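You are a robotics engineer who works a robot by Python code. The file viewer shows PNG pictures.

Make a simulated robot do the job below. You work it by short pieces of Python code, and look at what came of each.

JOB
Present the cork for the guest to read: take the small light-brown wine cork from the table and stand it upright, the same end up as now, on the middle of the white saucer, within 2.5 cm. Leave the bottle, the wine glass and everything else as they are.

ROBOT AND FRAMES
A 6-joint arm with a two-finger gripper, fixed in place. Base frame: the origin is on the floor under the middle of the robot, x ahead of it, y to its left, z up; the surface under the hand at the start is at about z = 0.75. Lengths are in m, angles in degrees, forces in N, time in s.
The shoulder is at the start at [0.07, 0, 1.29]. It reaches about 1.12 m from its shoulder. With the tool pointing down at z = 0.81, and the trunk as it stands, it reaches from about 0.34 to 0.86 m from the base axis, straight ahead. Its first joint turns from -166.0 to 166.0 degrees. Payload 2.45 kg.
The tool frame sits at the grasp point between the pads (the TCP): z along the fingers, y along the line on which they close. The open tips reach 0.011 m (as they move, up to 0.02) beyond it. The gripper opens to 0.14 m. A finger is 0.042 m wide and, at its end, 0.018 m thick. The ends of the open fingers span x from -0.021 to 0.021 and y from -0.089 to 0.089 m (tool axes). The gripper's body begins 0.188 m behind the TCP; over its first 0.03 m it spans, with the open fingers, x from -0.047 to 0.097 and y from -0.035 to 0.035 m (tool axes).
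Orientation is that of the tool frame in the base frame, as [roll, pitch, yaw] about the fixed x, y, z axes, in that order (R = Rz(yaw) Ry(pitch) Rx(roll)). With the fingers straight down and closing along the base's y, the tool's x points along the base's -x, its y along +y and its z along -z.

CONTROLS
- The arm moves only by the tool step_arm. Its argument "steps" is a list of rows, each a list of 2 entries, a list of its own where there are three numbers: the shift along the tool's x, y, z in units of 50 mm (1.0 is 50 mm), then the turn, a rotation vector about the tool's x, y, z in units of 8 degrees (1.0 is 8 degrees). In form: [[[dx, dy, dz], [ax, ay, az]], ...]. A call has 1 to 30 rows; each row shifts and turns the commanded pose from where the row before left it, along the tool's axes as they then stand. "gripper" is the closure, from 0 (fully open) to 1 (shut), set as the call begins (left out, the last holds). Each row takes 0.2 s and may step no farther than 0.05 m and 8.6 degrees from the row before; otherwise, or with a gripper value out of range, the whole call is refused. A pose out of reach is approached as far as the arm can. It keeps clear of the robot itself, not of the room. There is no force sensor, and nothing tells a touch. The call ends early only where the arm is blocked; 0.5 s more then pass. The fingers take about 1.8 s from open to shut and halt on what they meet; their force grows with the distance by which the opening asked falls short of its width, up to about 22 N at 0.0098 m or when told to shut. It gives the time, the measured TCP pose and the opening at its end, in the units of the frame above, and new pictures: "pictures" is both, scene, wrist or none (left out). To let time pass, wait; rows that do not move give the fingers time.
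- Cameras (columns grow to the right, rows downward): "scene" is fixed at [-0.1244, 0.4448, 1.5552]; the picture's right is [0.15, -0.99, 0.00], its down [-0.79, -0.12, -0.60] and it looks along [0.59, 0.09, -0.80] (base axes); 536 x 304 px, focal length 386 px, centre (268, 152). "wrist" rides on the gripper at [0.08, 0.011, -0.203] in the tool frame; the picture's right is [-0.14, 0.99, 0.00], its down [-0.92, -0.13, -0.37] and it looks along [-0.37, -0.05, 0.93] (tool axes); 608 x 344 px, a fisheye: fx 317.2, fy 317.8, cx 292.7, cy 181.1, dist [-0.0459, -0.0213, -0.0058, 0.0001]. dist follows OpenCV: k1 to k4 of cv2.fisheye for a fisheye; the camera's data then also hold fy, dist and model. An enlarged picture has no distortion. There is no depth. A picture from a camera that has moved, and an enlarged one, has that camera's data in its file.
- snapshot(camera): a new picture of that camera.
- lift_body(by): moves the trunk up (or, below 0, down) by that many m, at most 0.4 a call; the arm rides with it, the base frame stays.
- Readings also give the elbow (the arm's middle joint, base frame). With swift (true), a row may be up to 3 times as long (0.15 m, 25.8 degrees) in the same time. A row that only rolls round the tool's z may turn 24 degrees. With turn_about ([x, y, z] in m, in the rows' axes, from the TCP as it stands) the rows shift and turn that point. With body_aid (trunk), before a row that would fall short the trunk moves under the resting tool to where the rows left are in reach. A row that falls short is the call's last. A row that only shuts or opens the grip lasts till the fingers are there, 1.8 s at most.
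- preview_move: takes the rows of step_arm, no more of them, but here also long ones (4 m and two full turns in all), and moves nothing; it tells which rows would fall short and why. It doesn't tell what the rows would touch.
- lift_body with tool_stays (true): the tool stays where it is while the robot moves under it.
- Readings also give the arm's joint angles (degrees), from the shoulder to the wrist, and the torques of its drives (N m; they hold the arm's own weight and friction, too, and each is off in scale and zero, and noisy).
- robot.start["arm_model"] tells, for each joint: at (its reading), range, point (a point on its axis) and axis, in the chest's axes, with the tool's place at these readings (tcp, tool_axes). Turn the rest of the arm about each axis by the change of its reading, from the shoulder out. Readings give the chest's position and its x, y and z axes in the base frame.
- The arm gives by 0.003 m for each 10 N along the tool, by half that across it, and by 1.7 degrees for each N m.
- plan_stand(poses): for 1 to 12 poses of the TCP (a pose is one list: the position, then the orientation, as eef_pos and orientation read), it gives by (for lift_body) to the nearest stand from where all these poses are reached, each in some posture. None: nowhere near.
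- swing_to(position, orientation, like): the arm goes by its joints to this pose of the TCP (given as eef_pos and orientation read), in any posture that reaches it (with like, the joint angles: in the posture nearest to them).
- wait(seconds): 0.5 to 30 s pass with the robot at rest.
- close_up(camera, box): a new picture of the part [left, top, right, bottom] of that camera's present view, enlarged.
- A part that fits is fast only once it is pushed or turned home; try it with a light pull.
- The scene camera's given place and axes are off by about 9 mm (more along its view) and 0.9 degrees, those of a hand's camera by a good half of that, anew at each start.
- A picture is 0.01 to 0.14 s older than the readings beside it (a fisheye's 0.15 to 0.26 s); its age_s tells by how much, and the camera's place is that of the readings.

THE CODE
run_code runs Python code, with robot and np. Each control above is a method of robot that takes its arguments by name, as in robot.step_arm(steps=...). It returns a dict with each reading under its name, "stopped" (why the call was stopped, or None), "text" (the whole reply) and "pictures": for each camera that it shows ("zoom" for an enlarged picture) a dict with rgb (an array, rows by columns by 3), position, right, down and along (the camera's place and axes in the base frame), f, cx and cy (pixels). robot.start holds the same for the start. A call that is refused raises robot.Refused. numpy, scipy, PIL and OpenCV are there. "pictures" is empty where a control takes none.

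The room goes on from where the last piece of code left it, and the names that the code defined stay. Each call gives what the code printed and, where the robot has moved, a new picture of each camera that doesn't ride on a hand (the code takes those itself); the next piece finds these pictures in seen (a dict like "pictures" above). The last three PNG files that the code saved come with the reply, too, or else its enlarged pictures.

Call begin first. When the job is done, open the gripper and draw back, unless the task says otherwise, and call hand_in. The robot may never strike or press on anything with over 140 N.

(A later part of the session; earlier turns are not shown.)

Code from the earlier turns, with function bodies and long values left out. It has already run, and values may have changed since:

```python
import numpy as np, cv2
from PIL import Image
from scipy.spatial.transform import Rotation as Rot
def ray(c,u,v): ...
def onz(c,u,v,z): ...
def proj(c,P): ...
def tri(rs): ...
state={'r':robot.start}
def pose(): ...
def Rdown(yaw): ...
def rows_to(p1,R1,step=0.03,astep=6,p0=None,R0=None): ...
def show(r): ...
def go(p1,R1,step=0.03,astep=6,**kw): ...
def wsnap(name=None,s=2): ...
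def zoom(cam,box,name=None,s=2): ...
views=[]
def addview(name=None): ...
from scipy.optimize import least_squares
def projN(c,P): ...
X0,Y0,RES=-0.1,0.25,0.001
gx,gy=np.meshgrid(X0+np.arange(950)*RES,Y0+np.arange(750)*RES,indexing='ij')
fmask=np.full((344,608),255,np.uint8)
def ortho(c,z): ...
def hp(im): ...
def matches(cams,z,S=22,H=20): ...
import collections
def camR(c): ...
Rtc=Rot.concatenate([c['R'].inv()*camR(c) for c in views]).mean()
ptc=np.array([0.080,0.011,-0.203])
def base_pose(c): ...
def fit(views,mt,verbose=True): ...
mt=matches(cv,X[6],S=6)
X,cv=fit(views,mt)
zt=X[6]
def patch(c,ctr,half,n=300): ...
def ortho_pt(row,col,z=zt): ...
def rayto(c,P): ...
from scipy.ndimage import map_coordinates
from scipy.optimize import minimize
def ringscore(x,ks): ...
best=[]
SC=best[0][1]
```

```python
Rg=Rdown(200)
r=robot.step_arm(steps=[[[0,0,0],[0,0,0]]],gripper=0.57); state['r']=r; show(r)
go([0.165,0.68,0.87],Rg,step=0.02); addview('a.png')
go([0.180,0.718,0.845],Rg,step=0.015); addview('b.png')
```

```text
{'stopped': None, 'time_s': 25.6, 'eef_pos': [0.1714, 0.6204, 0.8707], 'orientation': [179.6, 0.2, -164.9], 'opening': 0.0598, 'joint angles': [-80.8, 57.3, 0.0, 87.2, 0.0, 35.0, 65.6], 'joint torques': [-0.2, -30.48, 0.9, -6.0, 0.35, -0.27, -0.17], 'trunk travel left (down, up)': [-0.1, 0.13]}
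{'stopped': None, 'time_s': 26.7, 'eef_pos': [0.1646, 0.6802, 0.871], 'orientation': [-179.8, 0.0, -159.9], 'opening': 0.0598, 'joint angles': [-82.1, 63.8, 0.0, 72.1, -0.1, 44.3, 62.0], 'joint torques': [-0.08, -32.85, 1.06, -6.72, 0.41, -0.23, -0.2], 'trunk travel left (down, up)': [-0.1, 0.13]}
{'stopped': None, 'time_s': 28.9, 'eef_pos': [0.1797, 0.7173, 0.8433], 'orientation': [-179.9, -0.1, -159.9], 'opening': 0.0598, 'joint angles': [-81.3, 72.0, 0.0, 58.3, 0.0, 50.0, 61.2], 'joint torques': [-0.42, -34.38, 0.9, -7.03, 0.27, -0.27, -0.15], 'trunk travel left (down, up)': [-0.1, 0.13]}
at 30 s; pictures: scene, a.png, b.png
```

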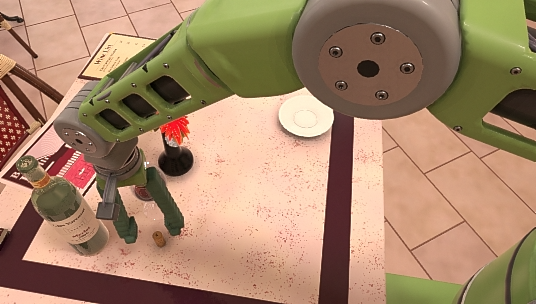

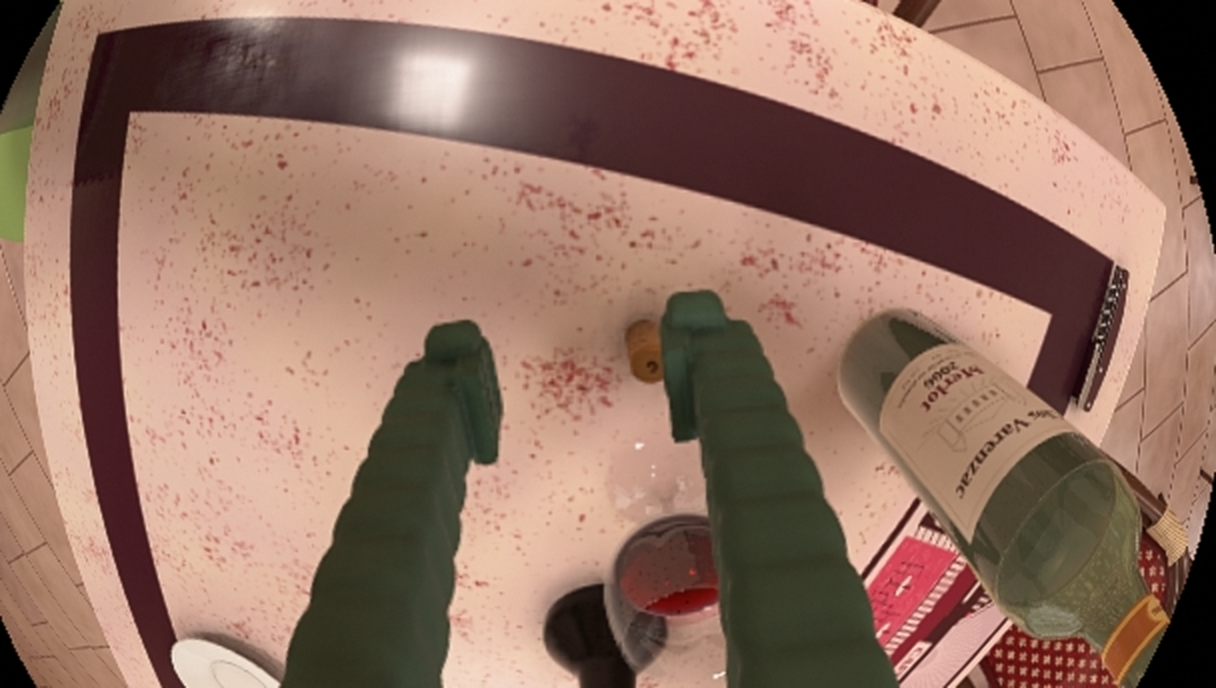

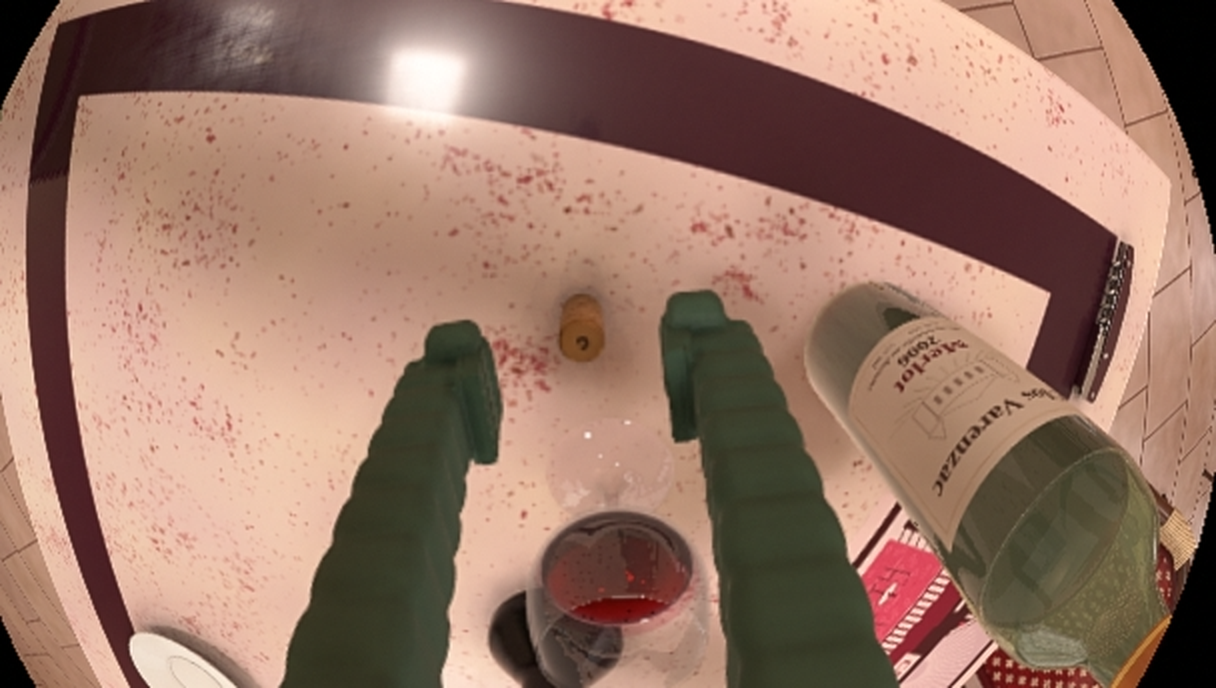

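```python
fmask0=fmask.copy()
fmask60=np.full((344,608),255,np.uint8)
cv2.fillPoly(fmask60,[np.array([[208,155],[245,155],[256,235],[228,344],[138,344],[165,230]]),np.array([[326,140],[368,140],[400,190],[455,344],[358,344],[330,220]])],0)
for c in views[:9]: c['mask']=fmask0
for c in views[9:]: c['mask']=fmask60
def ortho(c,z):
    uv=projN(c,np.stack([gx,gy,np.full_like(gx,z)],-1)).astype(np.float32)
    im=cv2.remap(c['rgb'],uv[...,0],uv[...,1],cv2.INTER_CUBIC)
    m=cv2.remap(c.get('mask',np.full(c['rgb'].shape[:2],255,np.uint8)),uv[...,0],uv[...,1],cv2.INTER_NEAREST)
    return im,m
def corr(c):
    p,R=base_pose(c); d=dict(c); d['position']=p+R.apply(ptc+X[:3]); M=(R*Rtc*Rot.from_rotvec(X[3:6])).as_matrix(); d['right'],d['down'],d['along']=M.T; return d
mt=matches([corr(c) for c in views],zt,S=8); print(len(mt))
X,cv=fit(views,mt); zt=X[6]
zc=zoom('wrist',[262,140,322,190],'z.png')
print({a:b for a,b in zc.items() if a!='rgb'}, zc['rgb'].shape)
print(views[-1]['position'],views[-1]['along'])
Image.fromarray(np.vstack([np.hstack([patch(cv[k],[0.182,0.72,z],0.04,300) for k in (0,6,8,9,10)]) for z in (zt,zt+0.04,zt+0.045)])).save('o.png')
print(tri([ray(cv[10],581.5/2-.25,342/2-.25),rayto(cv[0],ortho_pt(277,496.5)),rayto(cv[6],ortho_pt(278,1242-750))]))
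```

```text
2392
mount dp [0.0042 0.0021 0.0002] drot [ 0.4942  0.2526 -0.3701] table z 0.7500669679222186 sd [0.0007 0.0006 0.004  0.0007 0.0008 0.0012 0.004 ] med res 0.0868138926095972 mm
[[ 0.6625  0.5455  0.0955  0.0387  0.0051  0.0581]
 [-0.1697  0.1835 -0.5666  0.0207 -0.0523 -0.0884]
 [ 0.1633  0.0402 -0.4406 -0.1087  0.2008 -0.0726]
 [-0.948   0.0131 -0.5439  0.1424 -0.0117 -0.0442]
 [-0.1051 -0.191   0.2111 -0.0848 -0.0653 -0.0455]
 [ 0.2807  0.2638 -0.6338 -0.0411  0.1512  0.0588]
 [-0.7463  0.0708  0.2999  0.0196 -0.0853 -0.0213]
 [ 0.837   0.1974  0.5291  0.0803 -0.0714  0.0753]
 [-0.276   0.4887  1.3647  0.0392  0.01    0.0532]
 [ 0.198  -0.8039  0.1952 -0.0255  0.097   0.0465]
 [ 0.1043 -0.8045 -0.5103 -0.0687 -0.0186  0.0038]]
{'position': array([0.0998, 0.6997, 1.0479]), 'right': array([-0.2104,  0.9776, -0.0011]), 'down': array([0.9089, 0.1961, 0.368 ]), 'along': array([ 0.36  ,  0.0764, -0.9298]), 'f': 2268.1, 'cx': 308.9, 'cy': 419.8, 'age_s': 0.248} (608, 608, 3)
[0.0998 0.6996 1.0479] [ 0.36    0.0762 -0.9298]
(array([0.1823, 0.717 , 0.793 ]), [0.00026288520806263806, 0.000505963430288412, 0.0004935063309697039])
at 30 s; pictures: z.png, o.png
```

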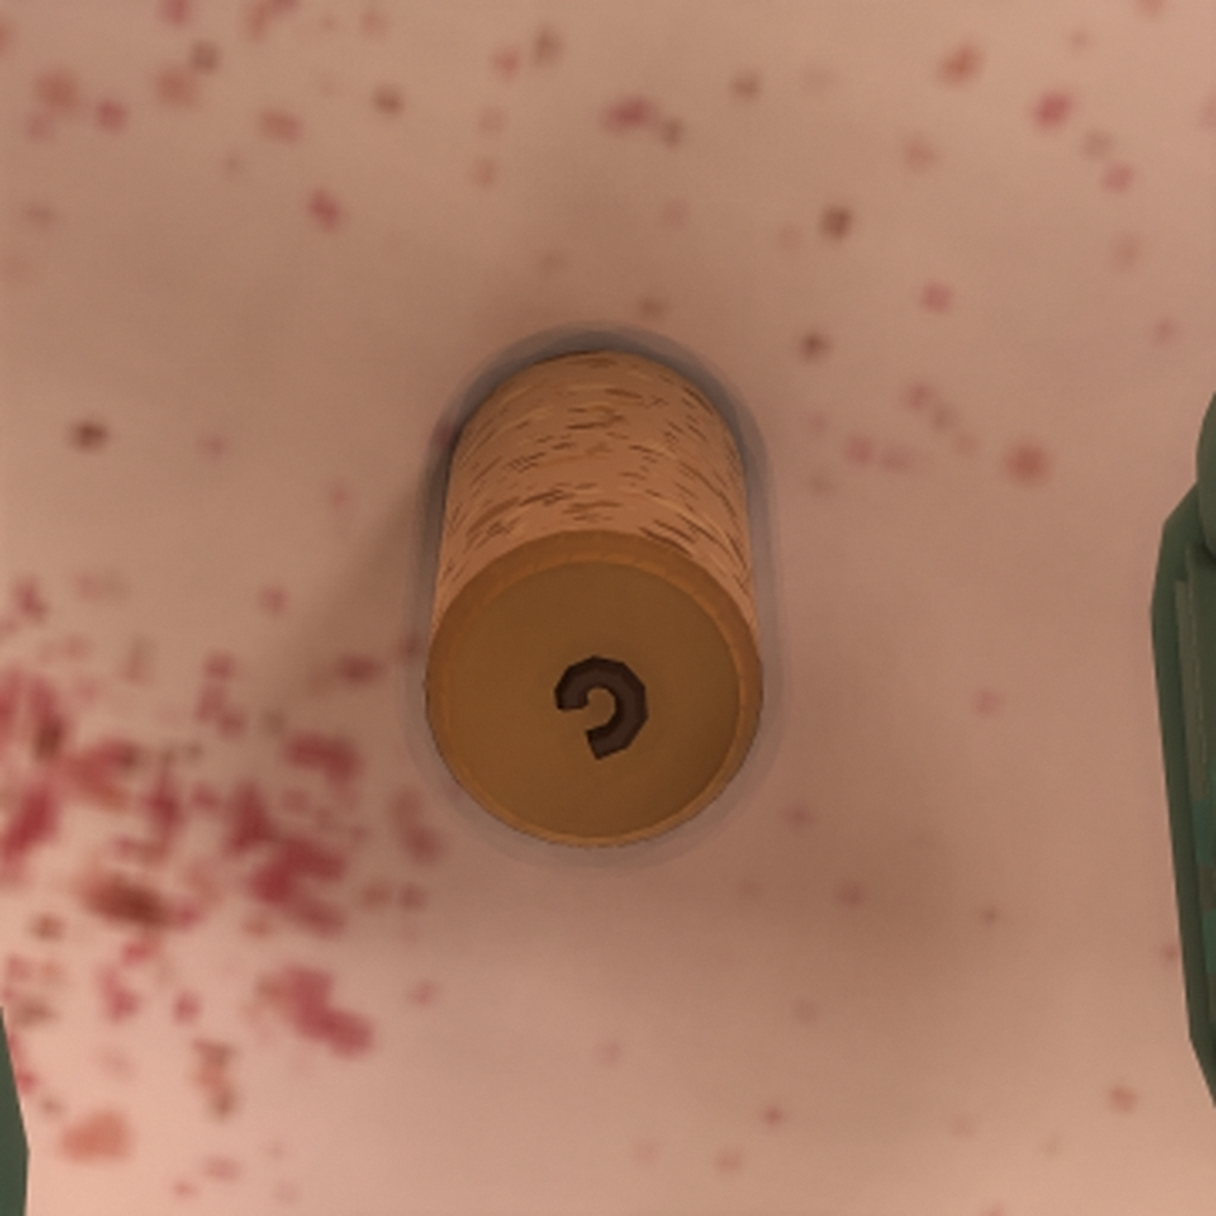

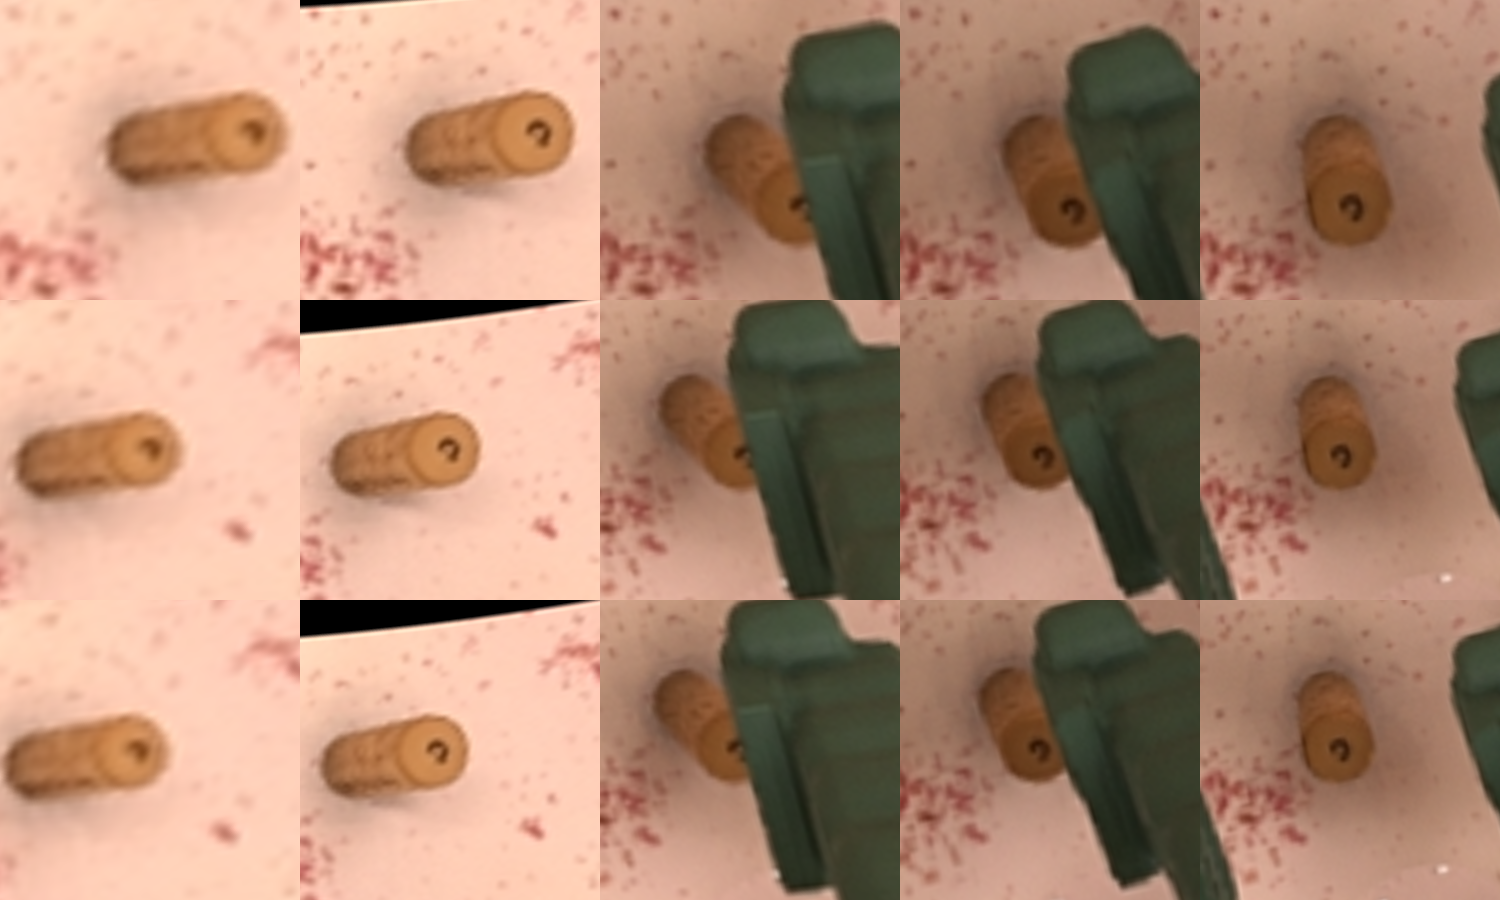

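```python
CK=np.array([0.1822,0.7171])
rows=rows_to([*CK,0.782],Rg,0.01)
print(robot.preview_move(steps=rows)['text'])
go([*CK,0.81],Rg,step=0.01)
go([*CK,0.782],Rg,step=0.007)
c=addview('a.png'); c['mask']=fmask60
z1=zoom('wrist',[225,130,355,250],'z.png')
z2=zoom('scene',[110,200,210,270],'z2.png')
```

```text
every row is in reach
{'stopped': None, 'time_s': 31.1, 'eef_pos': [0.1818, 0.7162, 0.8119], 'orientation': [180.0, 0.0, -159.9], 'opening': 0.0598, 'joint angles': [-81.2, 75.4, 0.0, 56.4, 0.0, 48.3, 61.1], 'joint torques': [0.01, -34.82, 0.86, -6.82, 0.38, -0.3, -0.24], 'trunk travel left (down, up)': [-0.1, 0.13]}
{'stopped': None, 'time_s': 32.4, 'eef_pos': [0.1807, 0.7175, 0.7804], 'orientation': [-179.9, -0.1, -159.9], 'opening': 0.0598, 'joint angles': [-81.2, 79.2, 0.0, 53.2, 0.0, 47.8, 61.1], 'joint torques': [-0.1, -35.4, 0.95, -6.7, 0.32, -0.31, -0.2], 'trunk travel left (down, up)': [-0.1, 0.13]}
at 33 s; pictures: scene, a.png, z.png, z2.png
```

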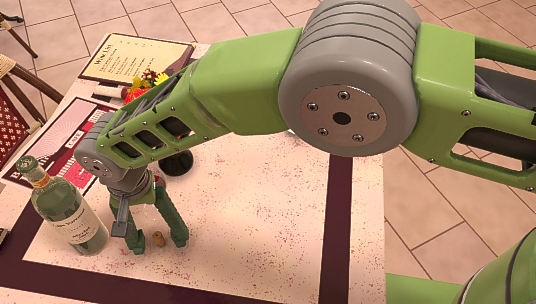

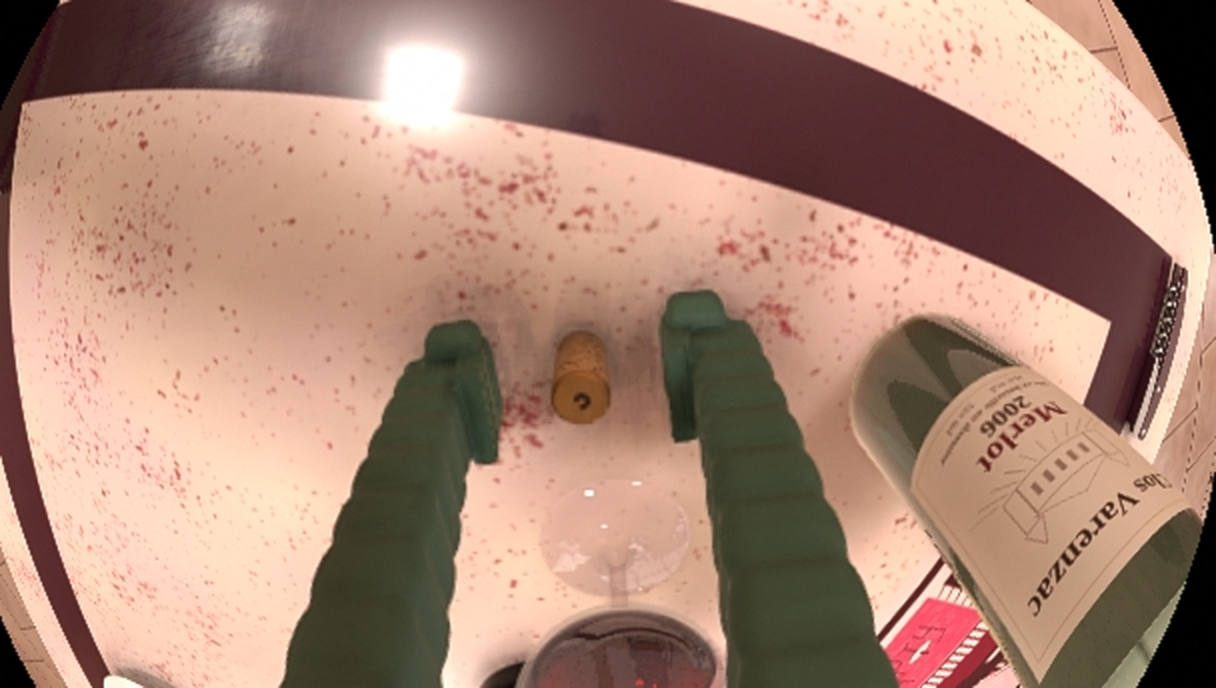

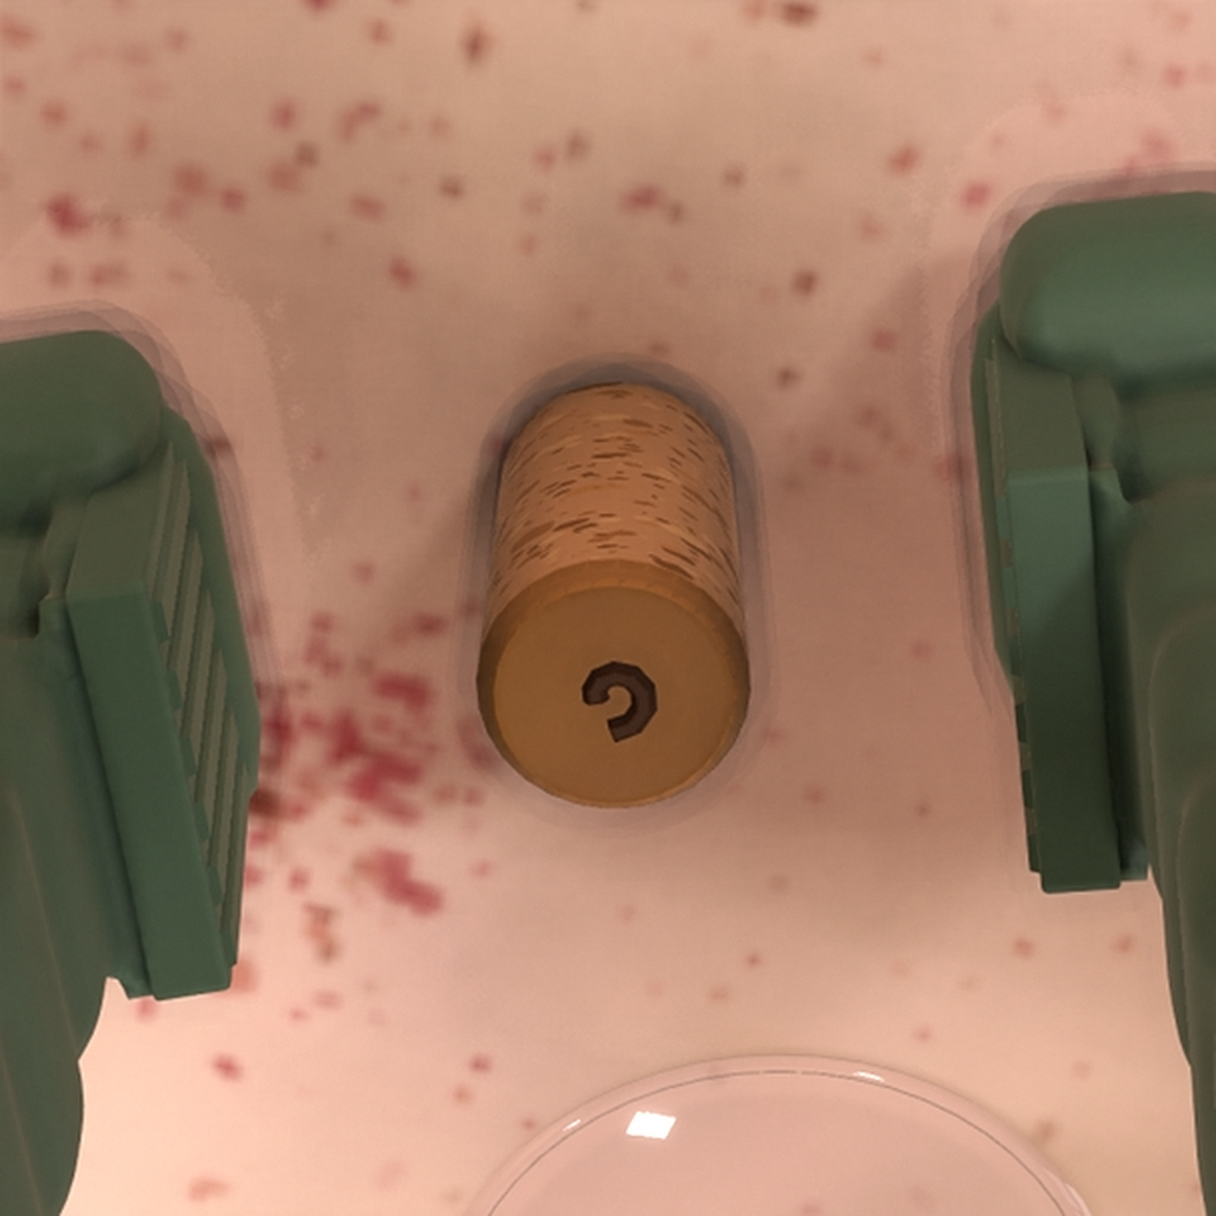

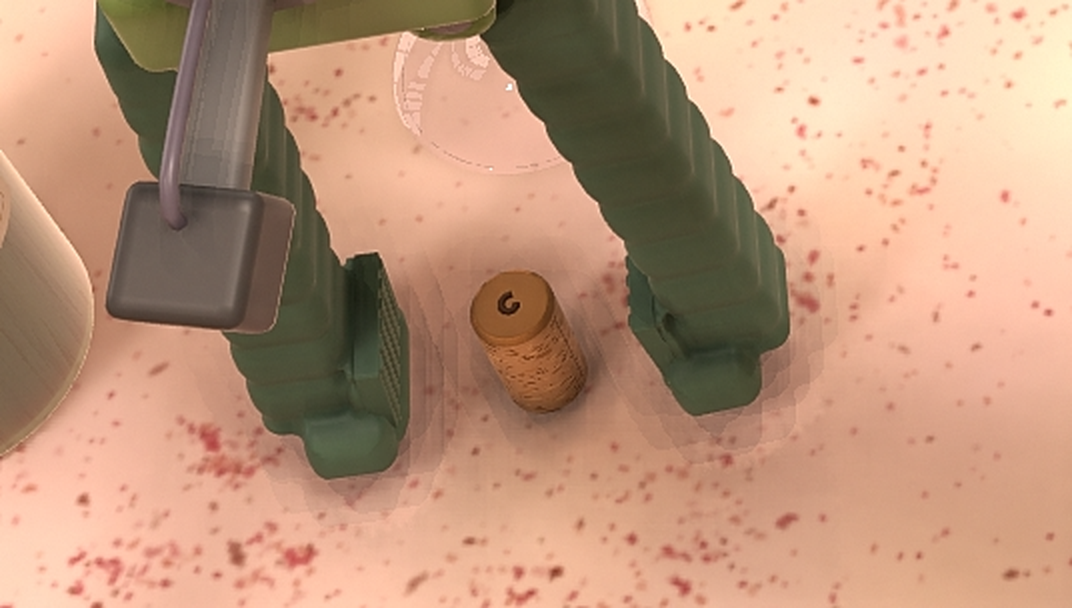

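```python
Z=[[[0,0,0],[0,0,0]]]
r=robot.step_arm(steps=Z,gripper=0.79); state['r']=r; show(r)
r=robot.step_arm(steps=Z*3,gripper=0.92); state['r']=r; show(r)
c=addview(); show(state['r'])
pg=c['tcp'].copy(); cg=c
z3=zoom('wrist',[225,130,355,250],'z.png')
z4=zoom('scene',[110,200,210,270],'z2.png')
```

```text
{'stopped': None, 'time_s': 34.4, 'eef_pos': [0.1809, 0.7177, 0.7808], 'orientation': [-179.9, 0.0, -160.4], 'opening': 0.0291, 'joint angles': [-81.2, 79.1, 0.0, 53.4, 0.0, 47.7, 61.6], 'joint torques': [-0.08, -34.62, 0.93, -6.9, 0.33, -0.24, -0.19], 'trunk travel left (down, up)': [-0.1, 0.13]}
{'stopped': None, 'time_s': 35.8, 'eef_pos': [0.1809, 0.7177, 0.7807], 'orientation': [-179.9, 0.0, -160.4], 'opening': 0.0198, 'joint angles': [-81.2, 79.1, 0.0, 53.4, 0.0, 47.7, 61.6], 'joint torques': [-0.27, -34.73, 0.95, -6.99, 0.35, -0.21, -0.18], 'trunk travel left (down, up)': [-0.1, 0.13]}
{'stopped': None, 'time_s': 36.9, 'eef_pos': [0.1808, 0.7177, 0.7807], 'orientation': [-179.9, 0.0, -160.4], 'opening': 0.0198, 'joint angles': [-81.2, 79.1, 0.0, 53.4, 0.0, 47.7, 61.6], 'joint torques': [-0.17, -34.78, 1.0, -6.85, 0.35, -0.28, -0.17], 'trunk travel left (down, up)': [-0.1, 0.13]}
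at 37 s; pictures: scene, z.png, z2.png
```

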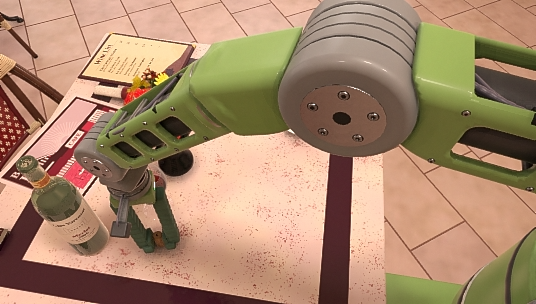

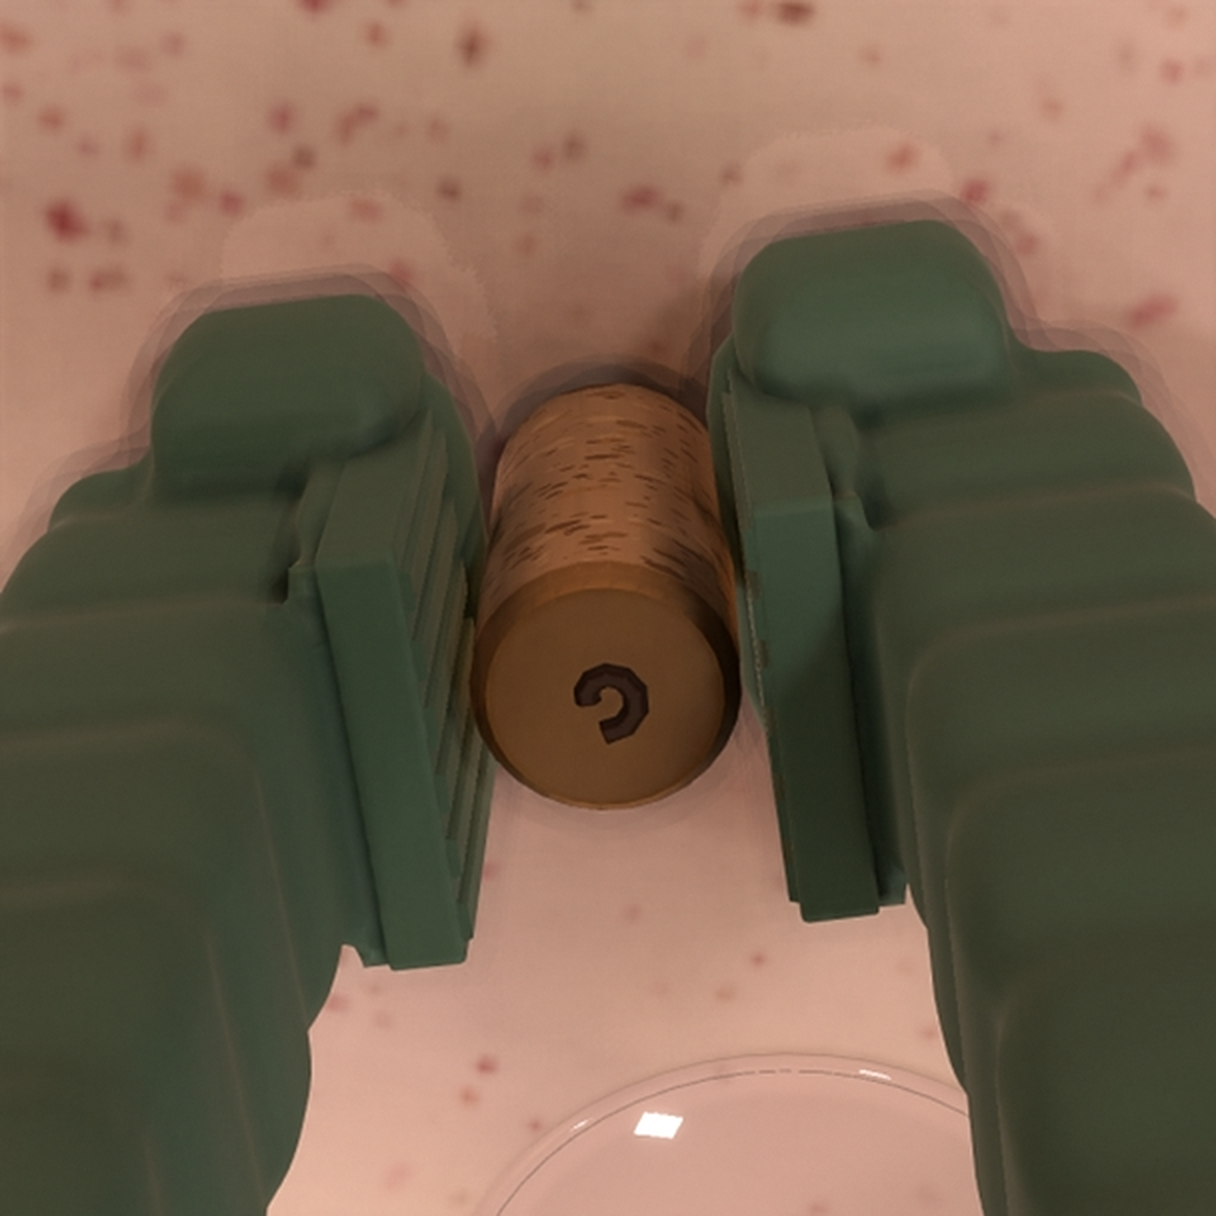

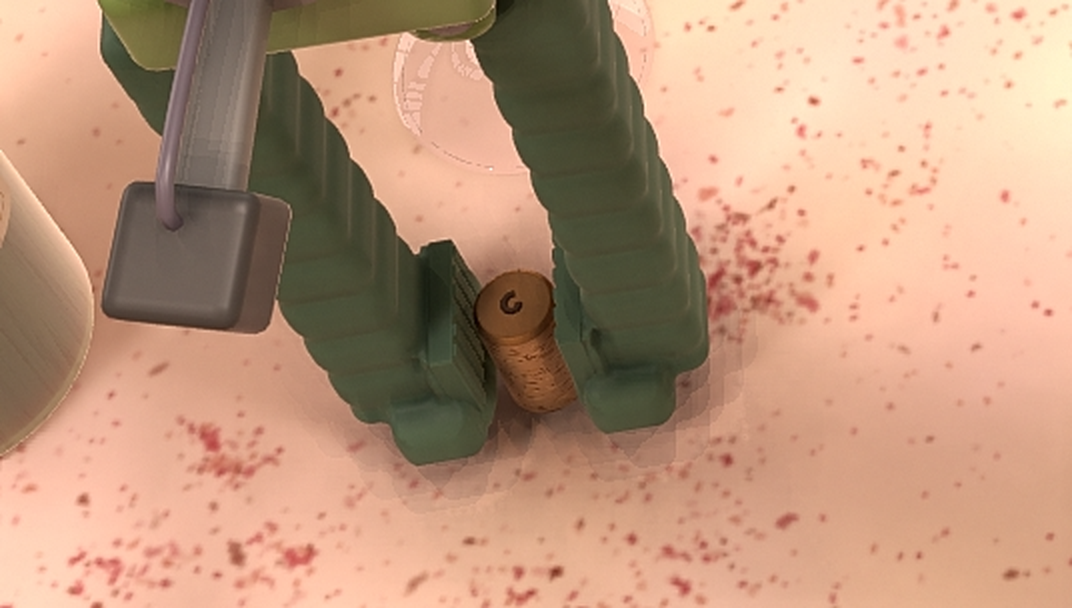

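```python
go([0.181,0.7175,0.83],Rg,step=0.008)
go([0.20,0.58,0.85],Rg,step=0.02)
c=addview('a.png')
z5=zoom('wrist',[225,130,355,250],'z.png')
```

```text
{'stopped': None, 'time_s': 38.7, 'eef_pos': [0.183, 0.7183, 0.8284], 'orientation': [-180.0, -0.5, -159.8], 'opening': 0.0198, 'joint angles': [-80.8, 73.6, 0.0, 57.2, 0.6, 49.4, 60.3], 'joint torques': [-0.47, -34.6, 1.15, -6.8, 0.33, -0.29, -0.13], 'trunk travel left (down, up)': [-0.1, 0.13]}
{'stopped': None, 'time_s': 40.8, 'eef_pos': [0.199, 0.579, 0.8507], 'orientation': [-179.7, 0.2, -159.9], 'opening': 0.0198, 'joint angles': [-77.7, 56.8, 0.0, 93.6, -0.6, 29.7, 58.1], 'joint torques': [-0.26, -29.14, 1.13, -5.25, 0.28, -0.3, -0.17], 'trunk travel left (down, up)': [-0.1, 0.13]}
at 42 s; pictures: scene, a.png, z.png
```

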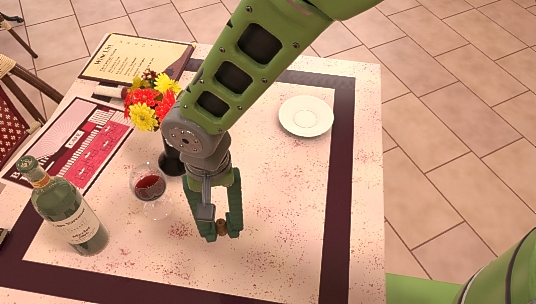

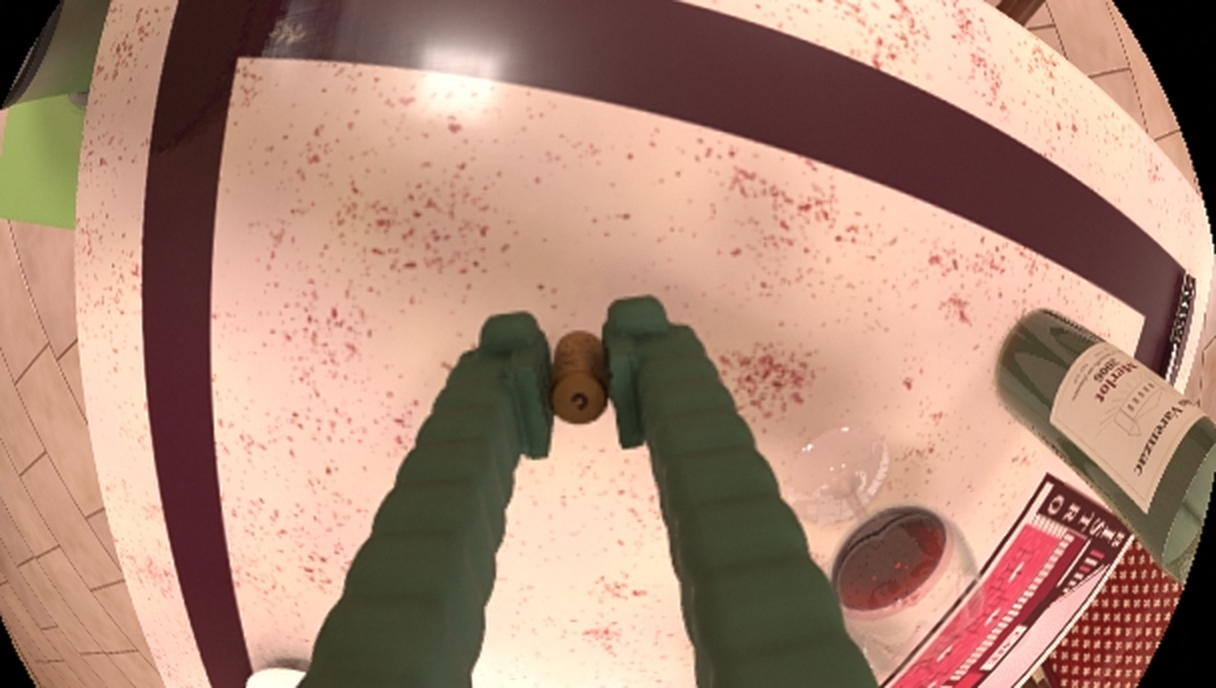

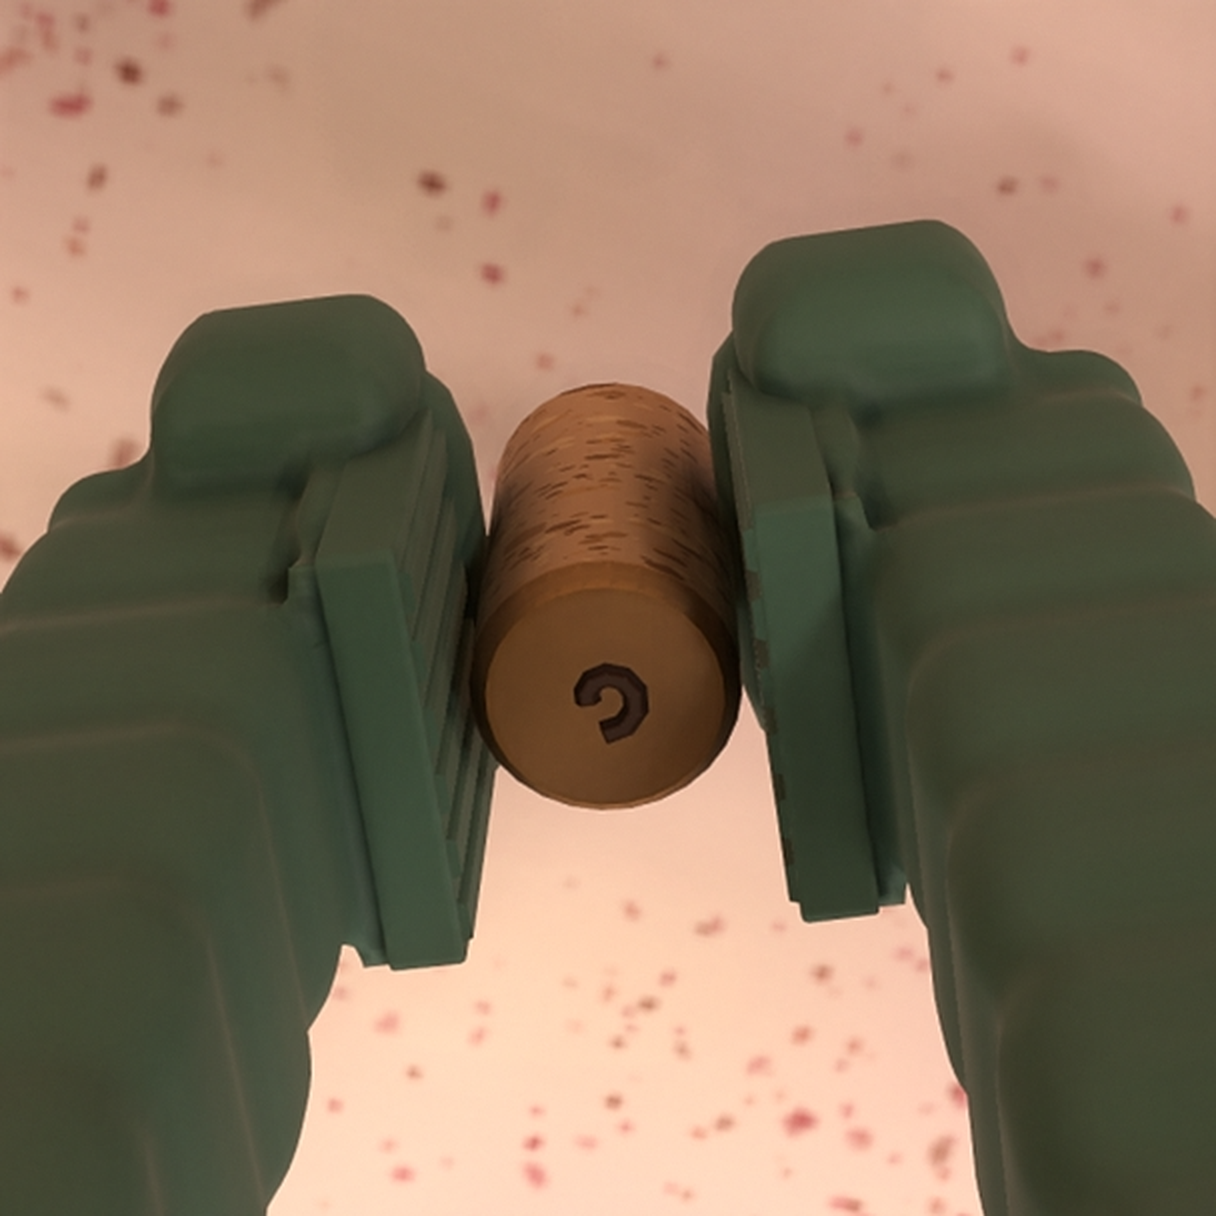

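```python
go([0.40,0.47,0.85],Rg,step=0.025)
go([0.50,0.443,0.83],Rg,step=0.02)
c=addview(); za=zoom('wrist',[230,220,380,344],'z0.png'); za['tcp']=c['tcp']; za['R']=c['R']
go([0.588,0.443,0.82],Rg,step=0.015)
c=addview()
z6=zoom('wrist',[225,120,355,250],'z.png')
z7=zoom('scene',[262,85,352,145],'z2.png')
```

```text
{'stopped': None, 'time_s': 44.3, 'eef_pos': [0.4001, 0.471, 0.8493], 'orientation': [-179.7, 0.3, -159.9], 'opening': 0.0198, 'joint angles': [-55.1, 55.3, 0.0, 97.8, -0.8, 26.7, 35.8], 'joint torques': [-0.33, -28.7, 1.08, -5.0, 0.3, -0.26, -0.16], 'trunk travel left (down, up)': [-0.1, 0.13]}
{'stopped': None, 'time_s': 45.9, 'eef_pos': [0.4996, 0.4429, 0.8285], 'orientation': [179.5, -0.1, -160.0], 'opening': 0.0198, 'joint angles': [-45.5, 61.0, 0.0, 87.8, 0.9, 31.0, 24.7], 'joint torques': [-0.26, -30.62, 0.95, -5.53, 0.33, -0.25, -0.19], 'trunk travel left (down, up)': [-0.1, 0.13]}
{'stopped': None, 'time_s': 48.5, 'eef_pos': [0.5878, 0.4411, 0.819], 'orientation': [179.5, 0.0, -160.0], 'opening': 0.0198, 'joint angles': [-40.2, 68.3, 0.0, 71.5, 0.7, 40.1, 19.6], 'joint torques': [-0.55, -33.06, 1.16, -6.2, 0.29, -0.27, -0.13], 'trunk travel left (down, up)': [-0.1, 0.13]}
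at 49 s; pictures: scene, z0.png, z.png, z2.png
```

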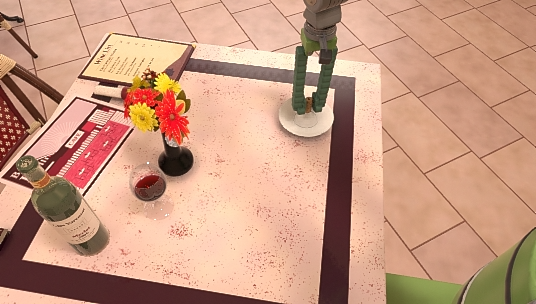

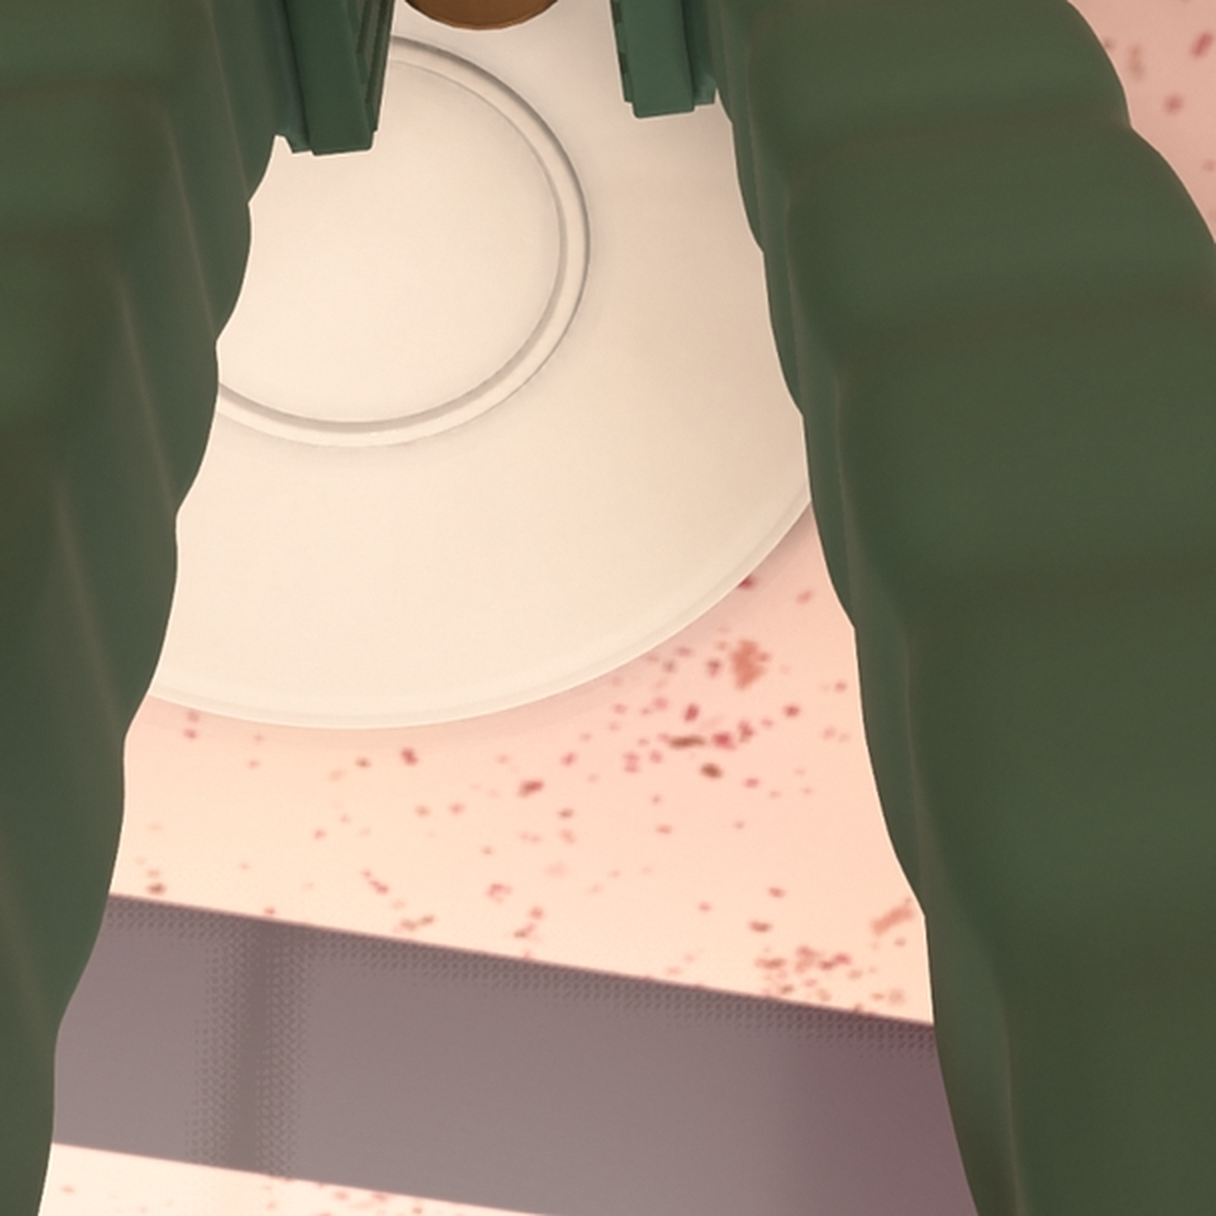

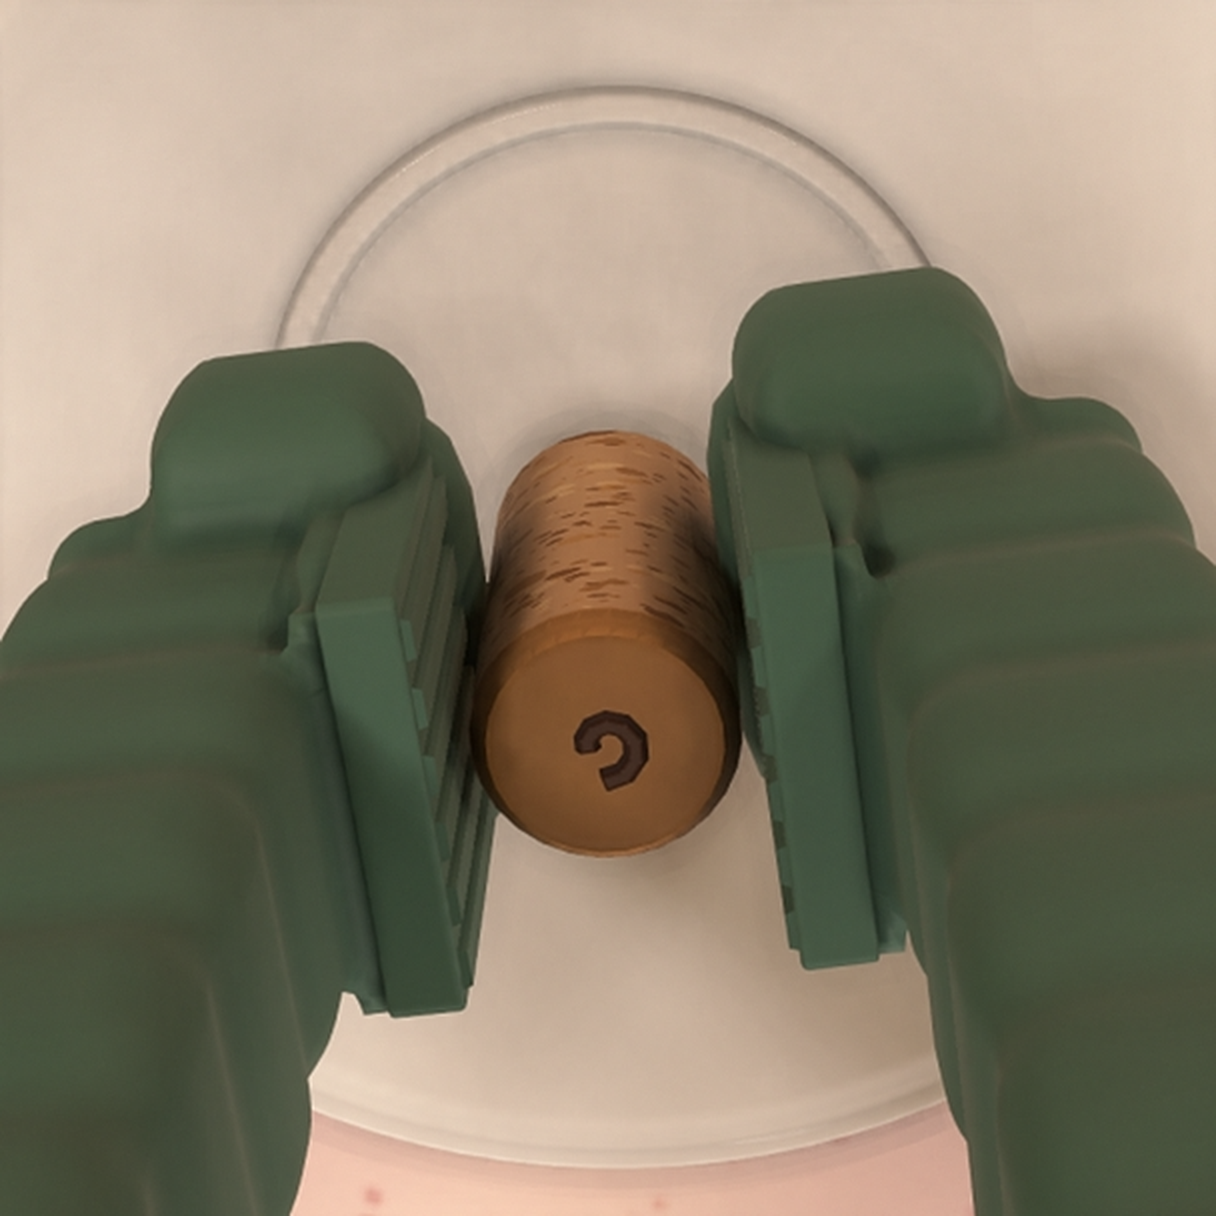

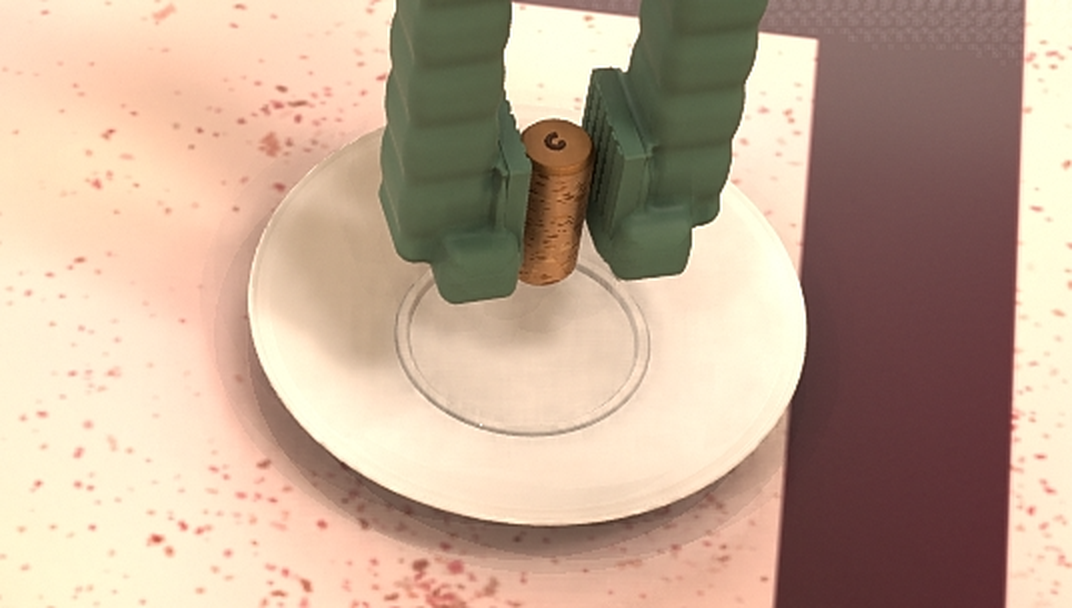

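```python
go([0.588,0.4428,0.80],Rg,step=0.005)
def dz(d,n=2):
    r=robot.step_arm(steps=[[[0,0,d/0.05/n],[0,0,0]]]*n); r=robot.wait(seconds=0.5); state['r']=r; return r
BOX=[285,95,325,130]
trk=[]
def rec():
    s=zoom('scene',BOX); wz=zoom('wrist',[225,120,355,250]); r=state['r']; trk.append((r,s,wz))
    print(r['eef_pos'],r['orientation'],r['joint torques'],r['opening'])
rec()
dz(state['r']['eef_pos'][2]-0.792,4); rec()
Image.fromarray(trk[-1][1]['rgb']).resize((1072,608),Image.LANCZOS).save('z2.png')
Image.fromarray(trk[-1][2]['rgb']).save('z.png')
print(trk[-1][1]['f'])
```

```text
{'stopped': None, 'time_s': 50.6, 'eef_pos': [0.5886, 0.4437, 0.8003], 'orientation': [-179.9, -0.1, -160.0], 'opening': 0.0198, 'joint angles': [-40.6, 70.7, 0.0, 69.5, -0.1, 39.9, 20.5], 'joint torques': [0.24, -32.53, 1.0, -6.07, 0.32, -0.3, -0.19], 'trunk travel left (down, up)': [-0.1, 0.13]}
[0.5886, 0.4437, 0.8003] [-179.9, -0.1, -160.0] [0.24, -32.53, 1.0, -6.07, 0.32, -0.3, -0.19] 0.0198
[0.5886, 0.4411, 0.7915] [180.0, -0.1, -160.0] [-0.2, -33.45, 1.0, -6.24, 0.36, -0.25, -0.17] 0.0198
3352.5
at 52 s; pictures: scene, z2.png, z.png
```

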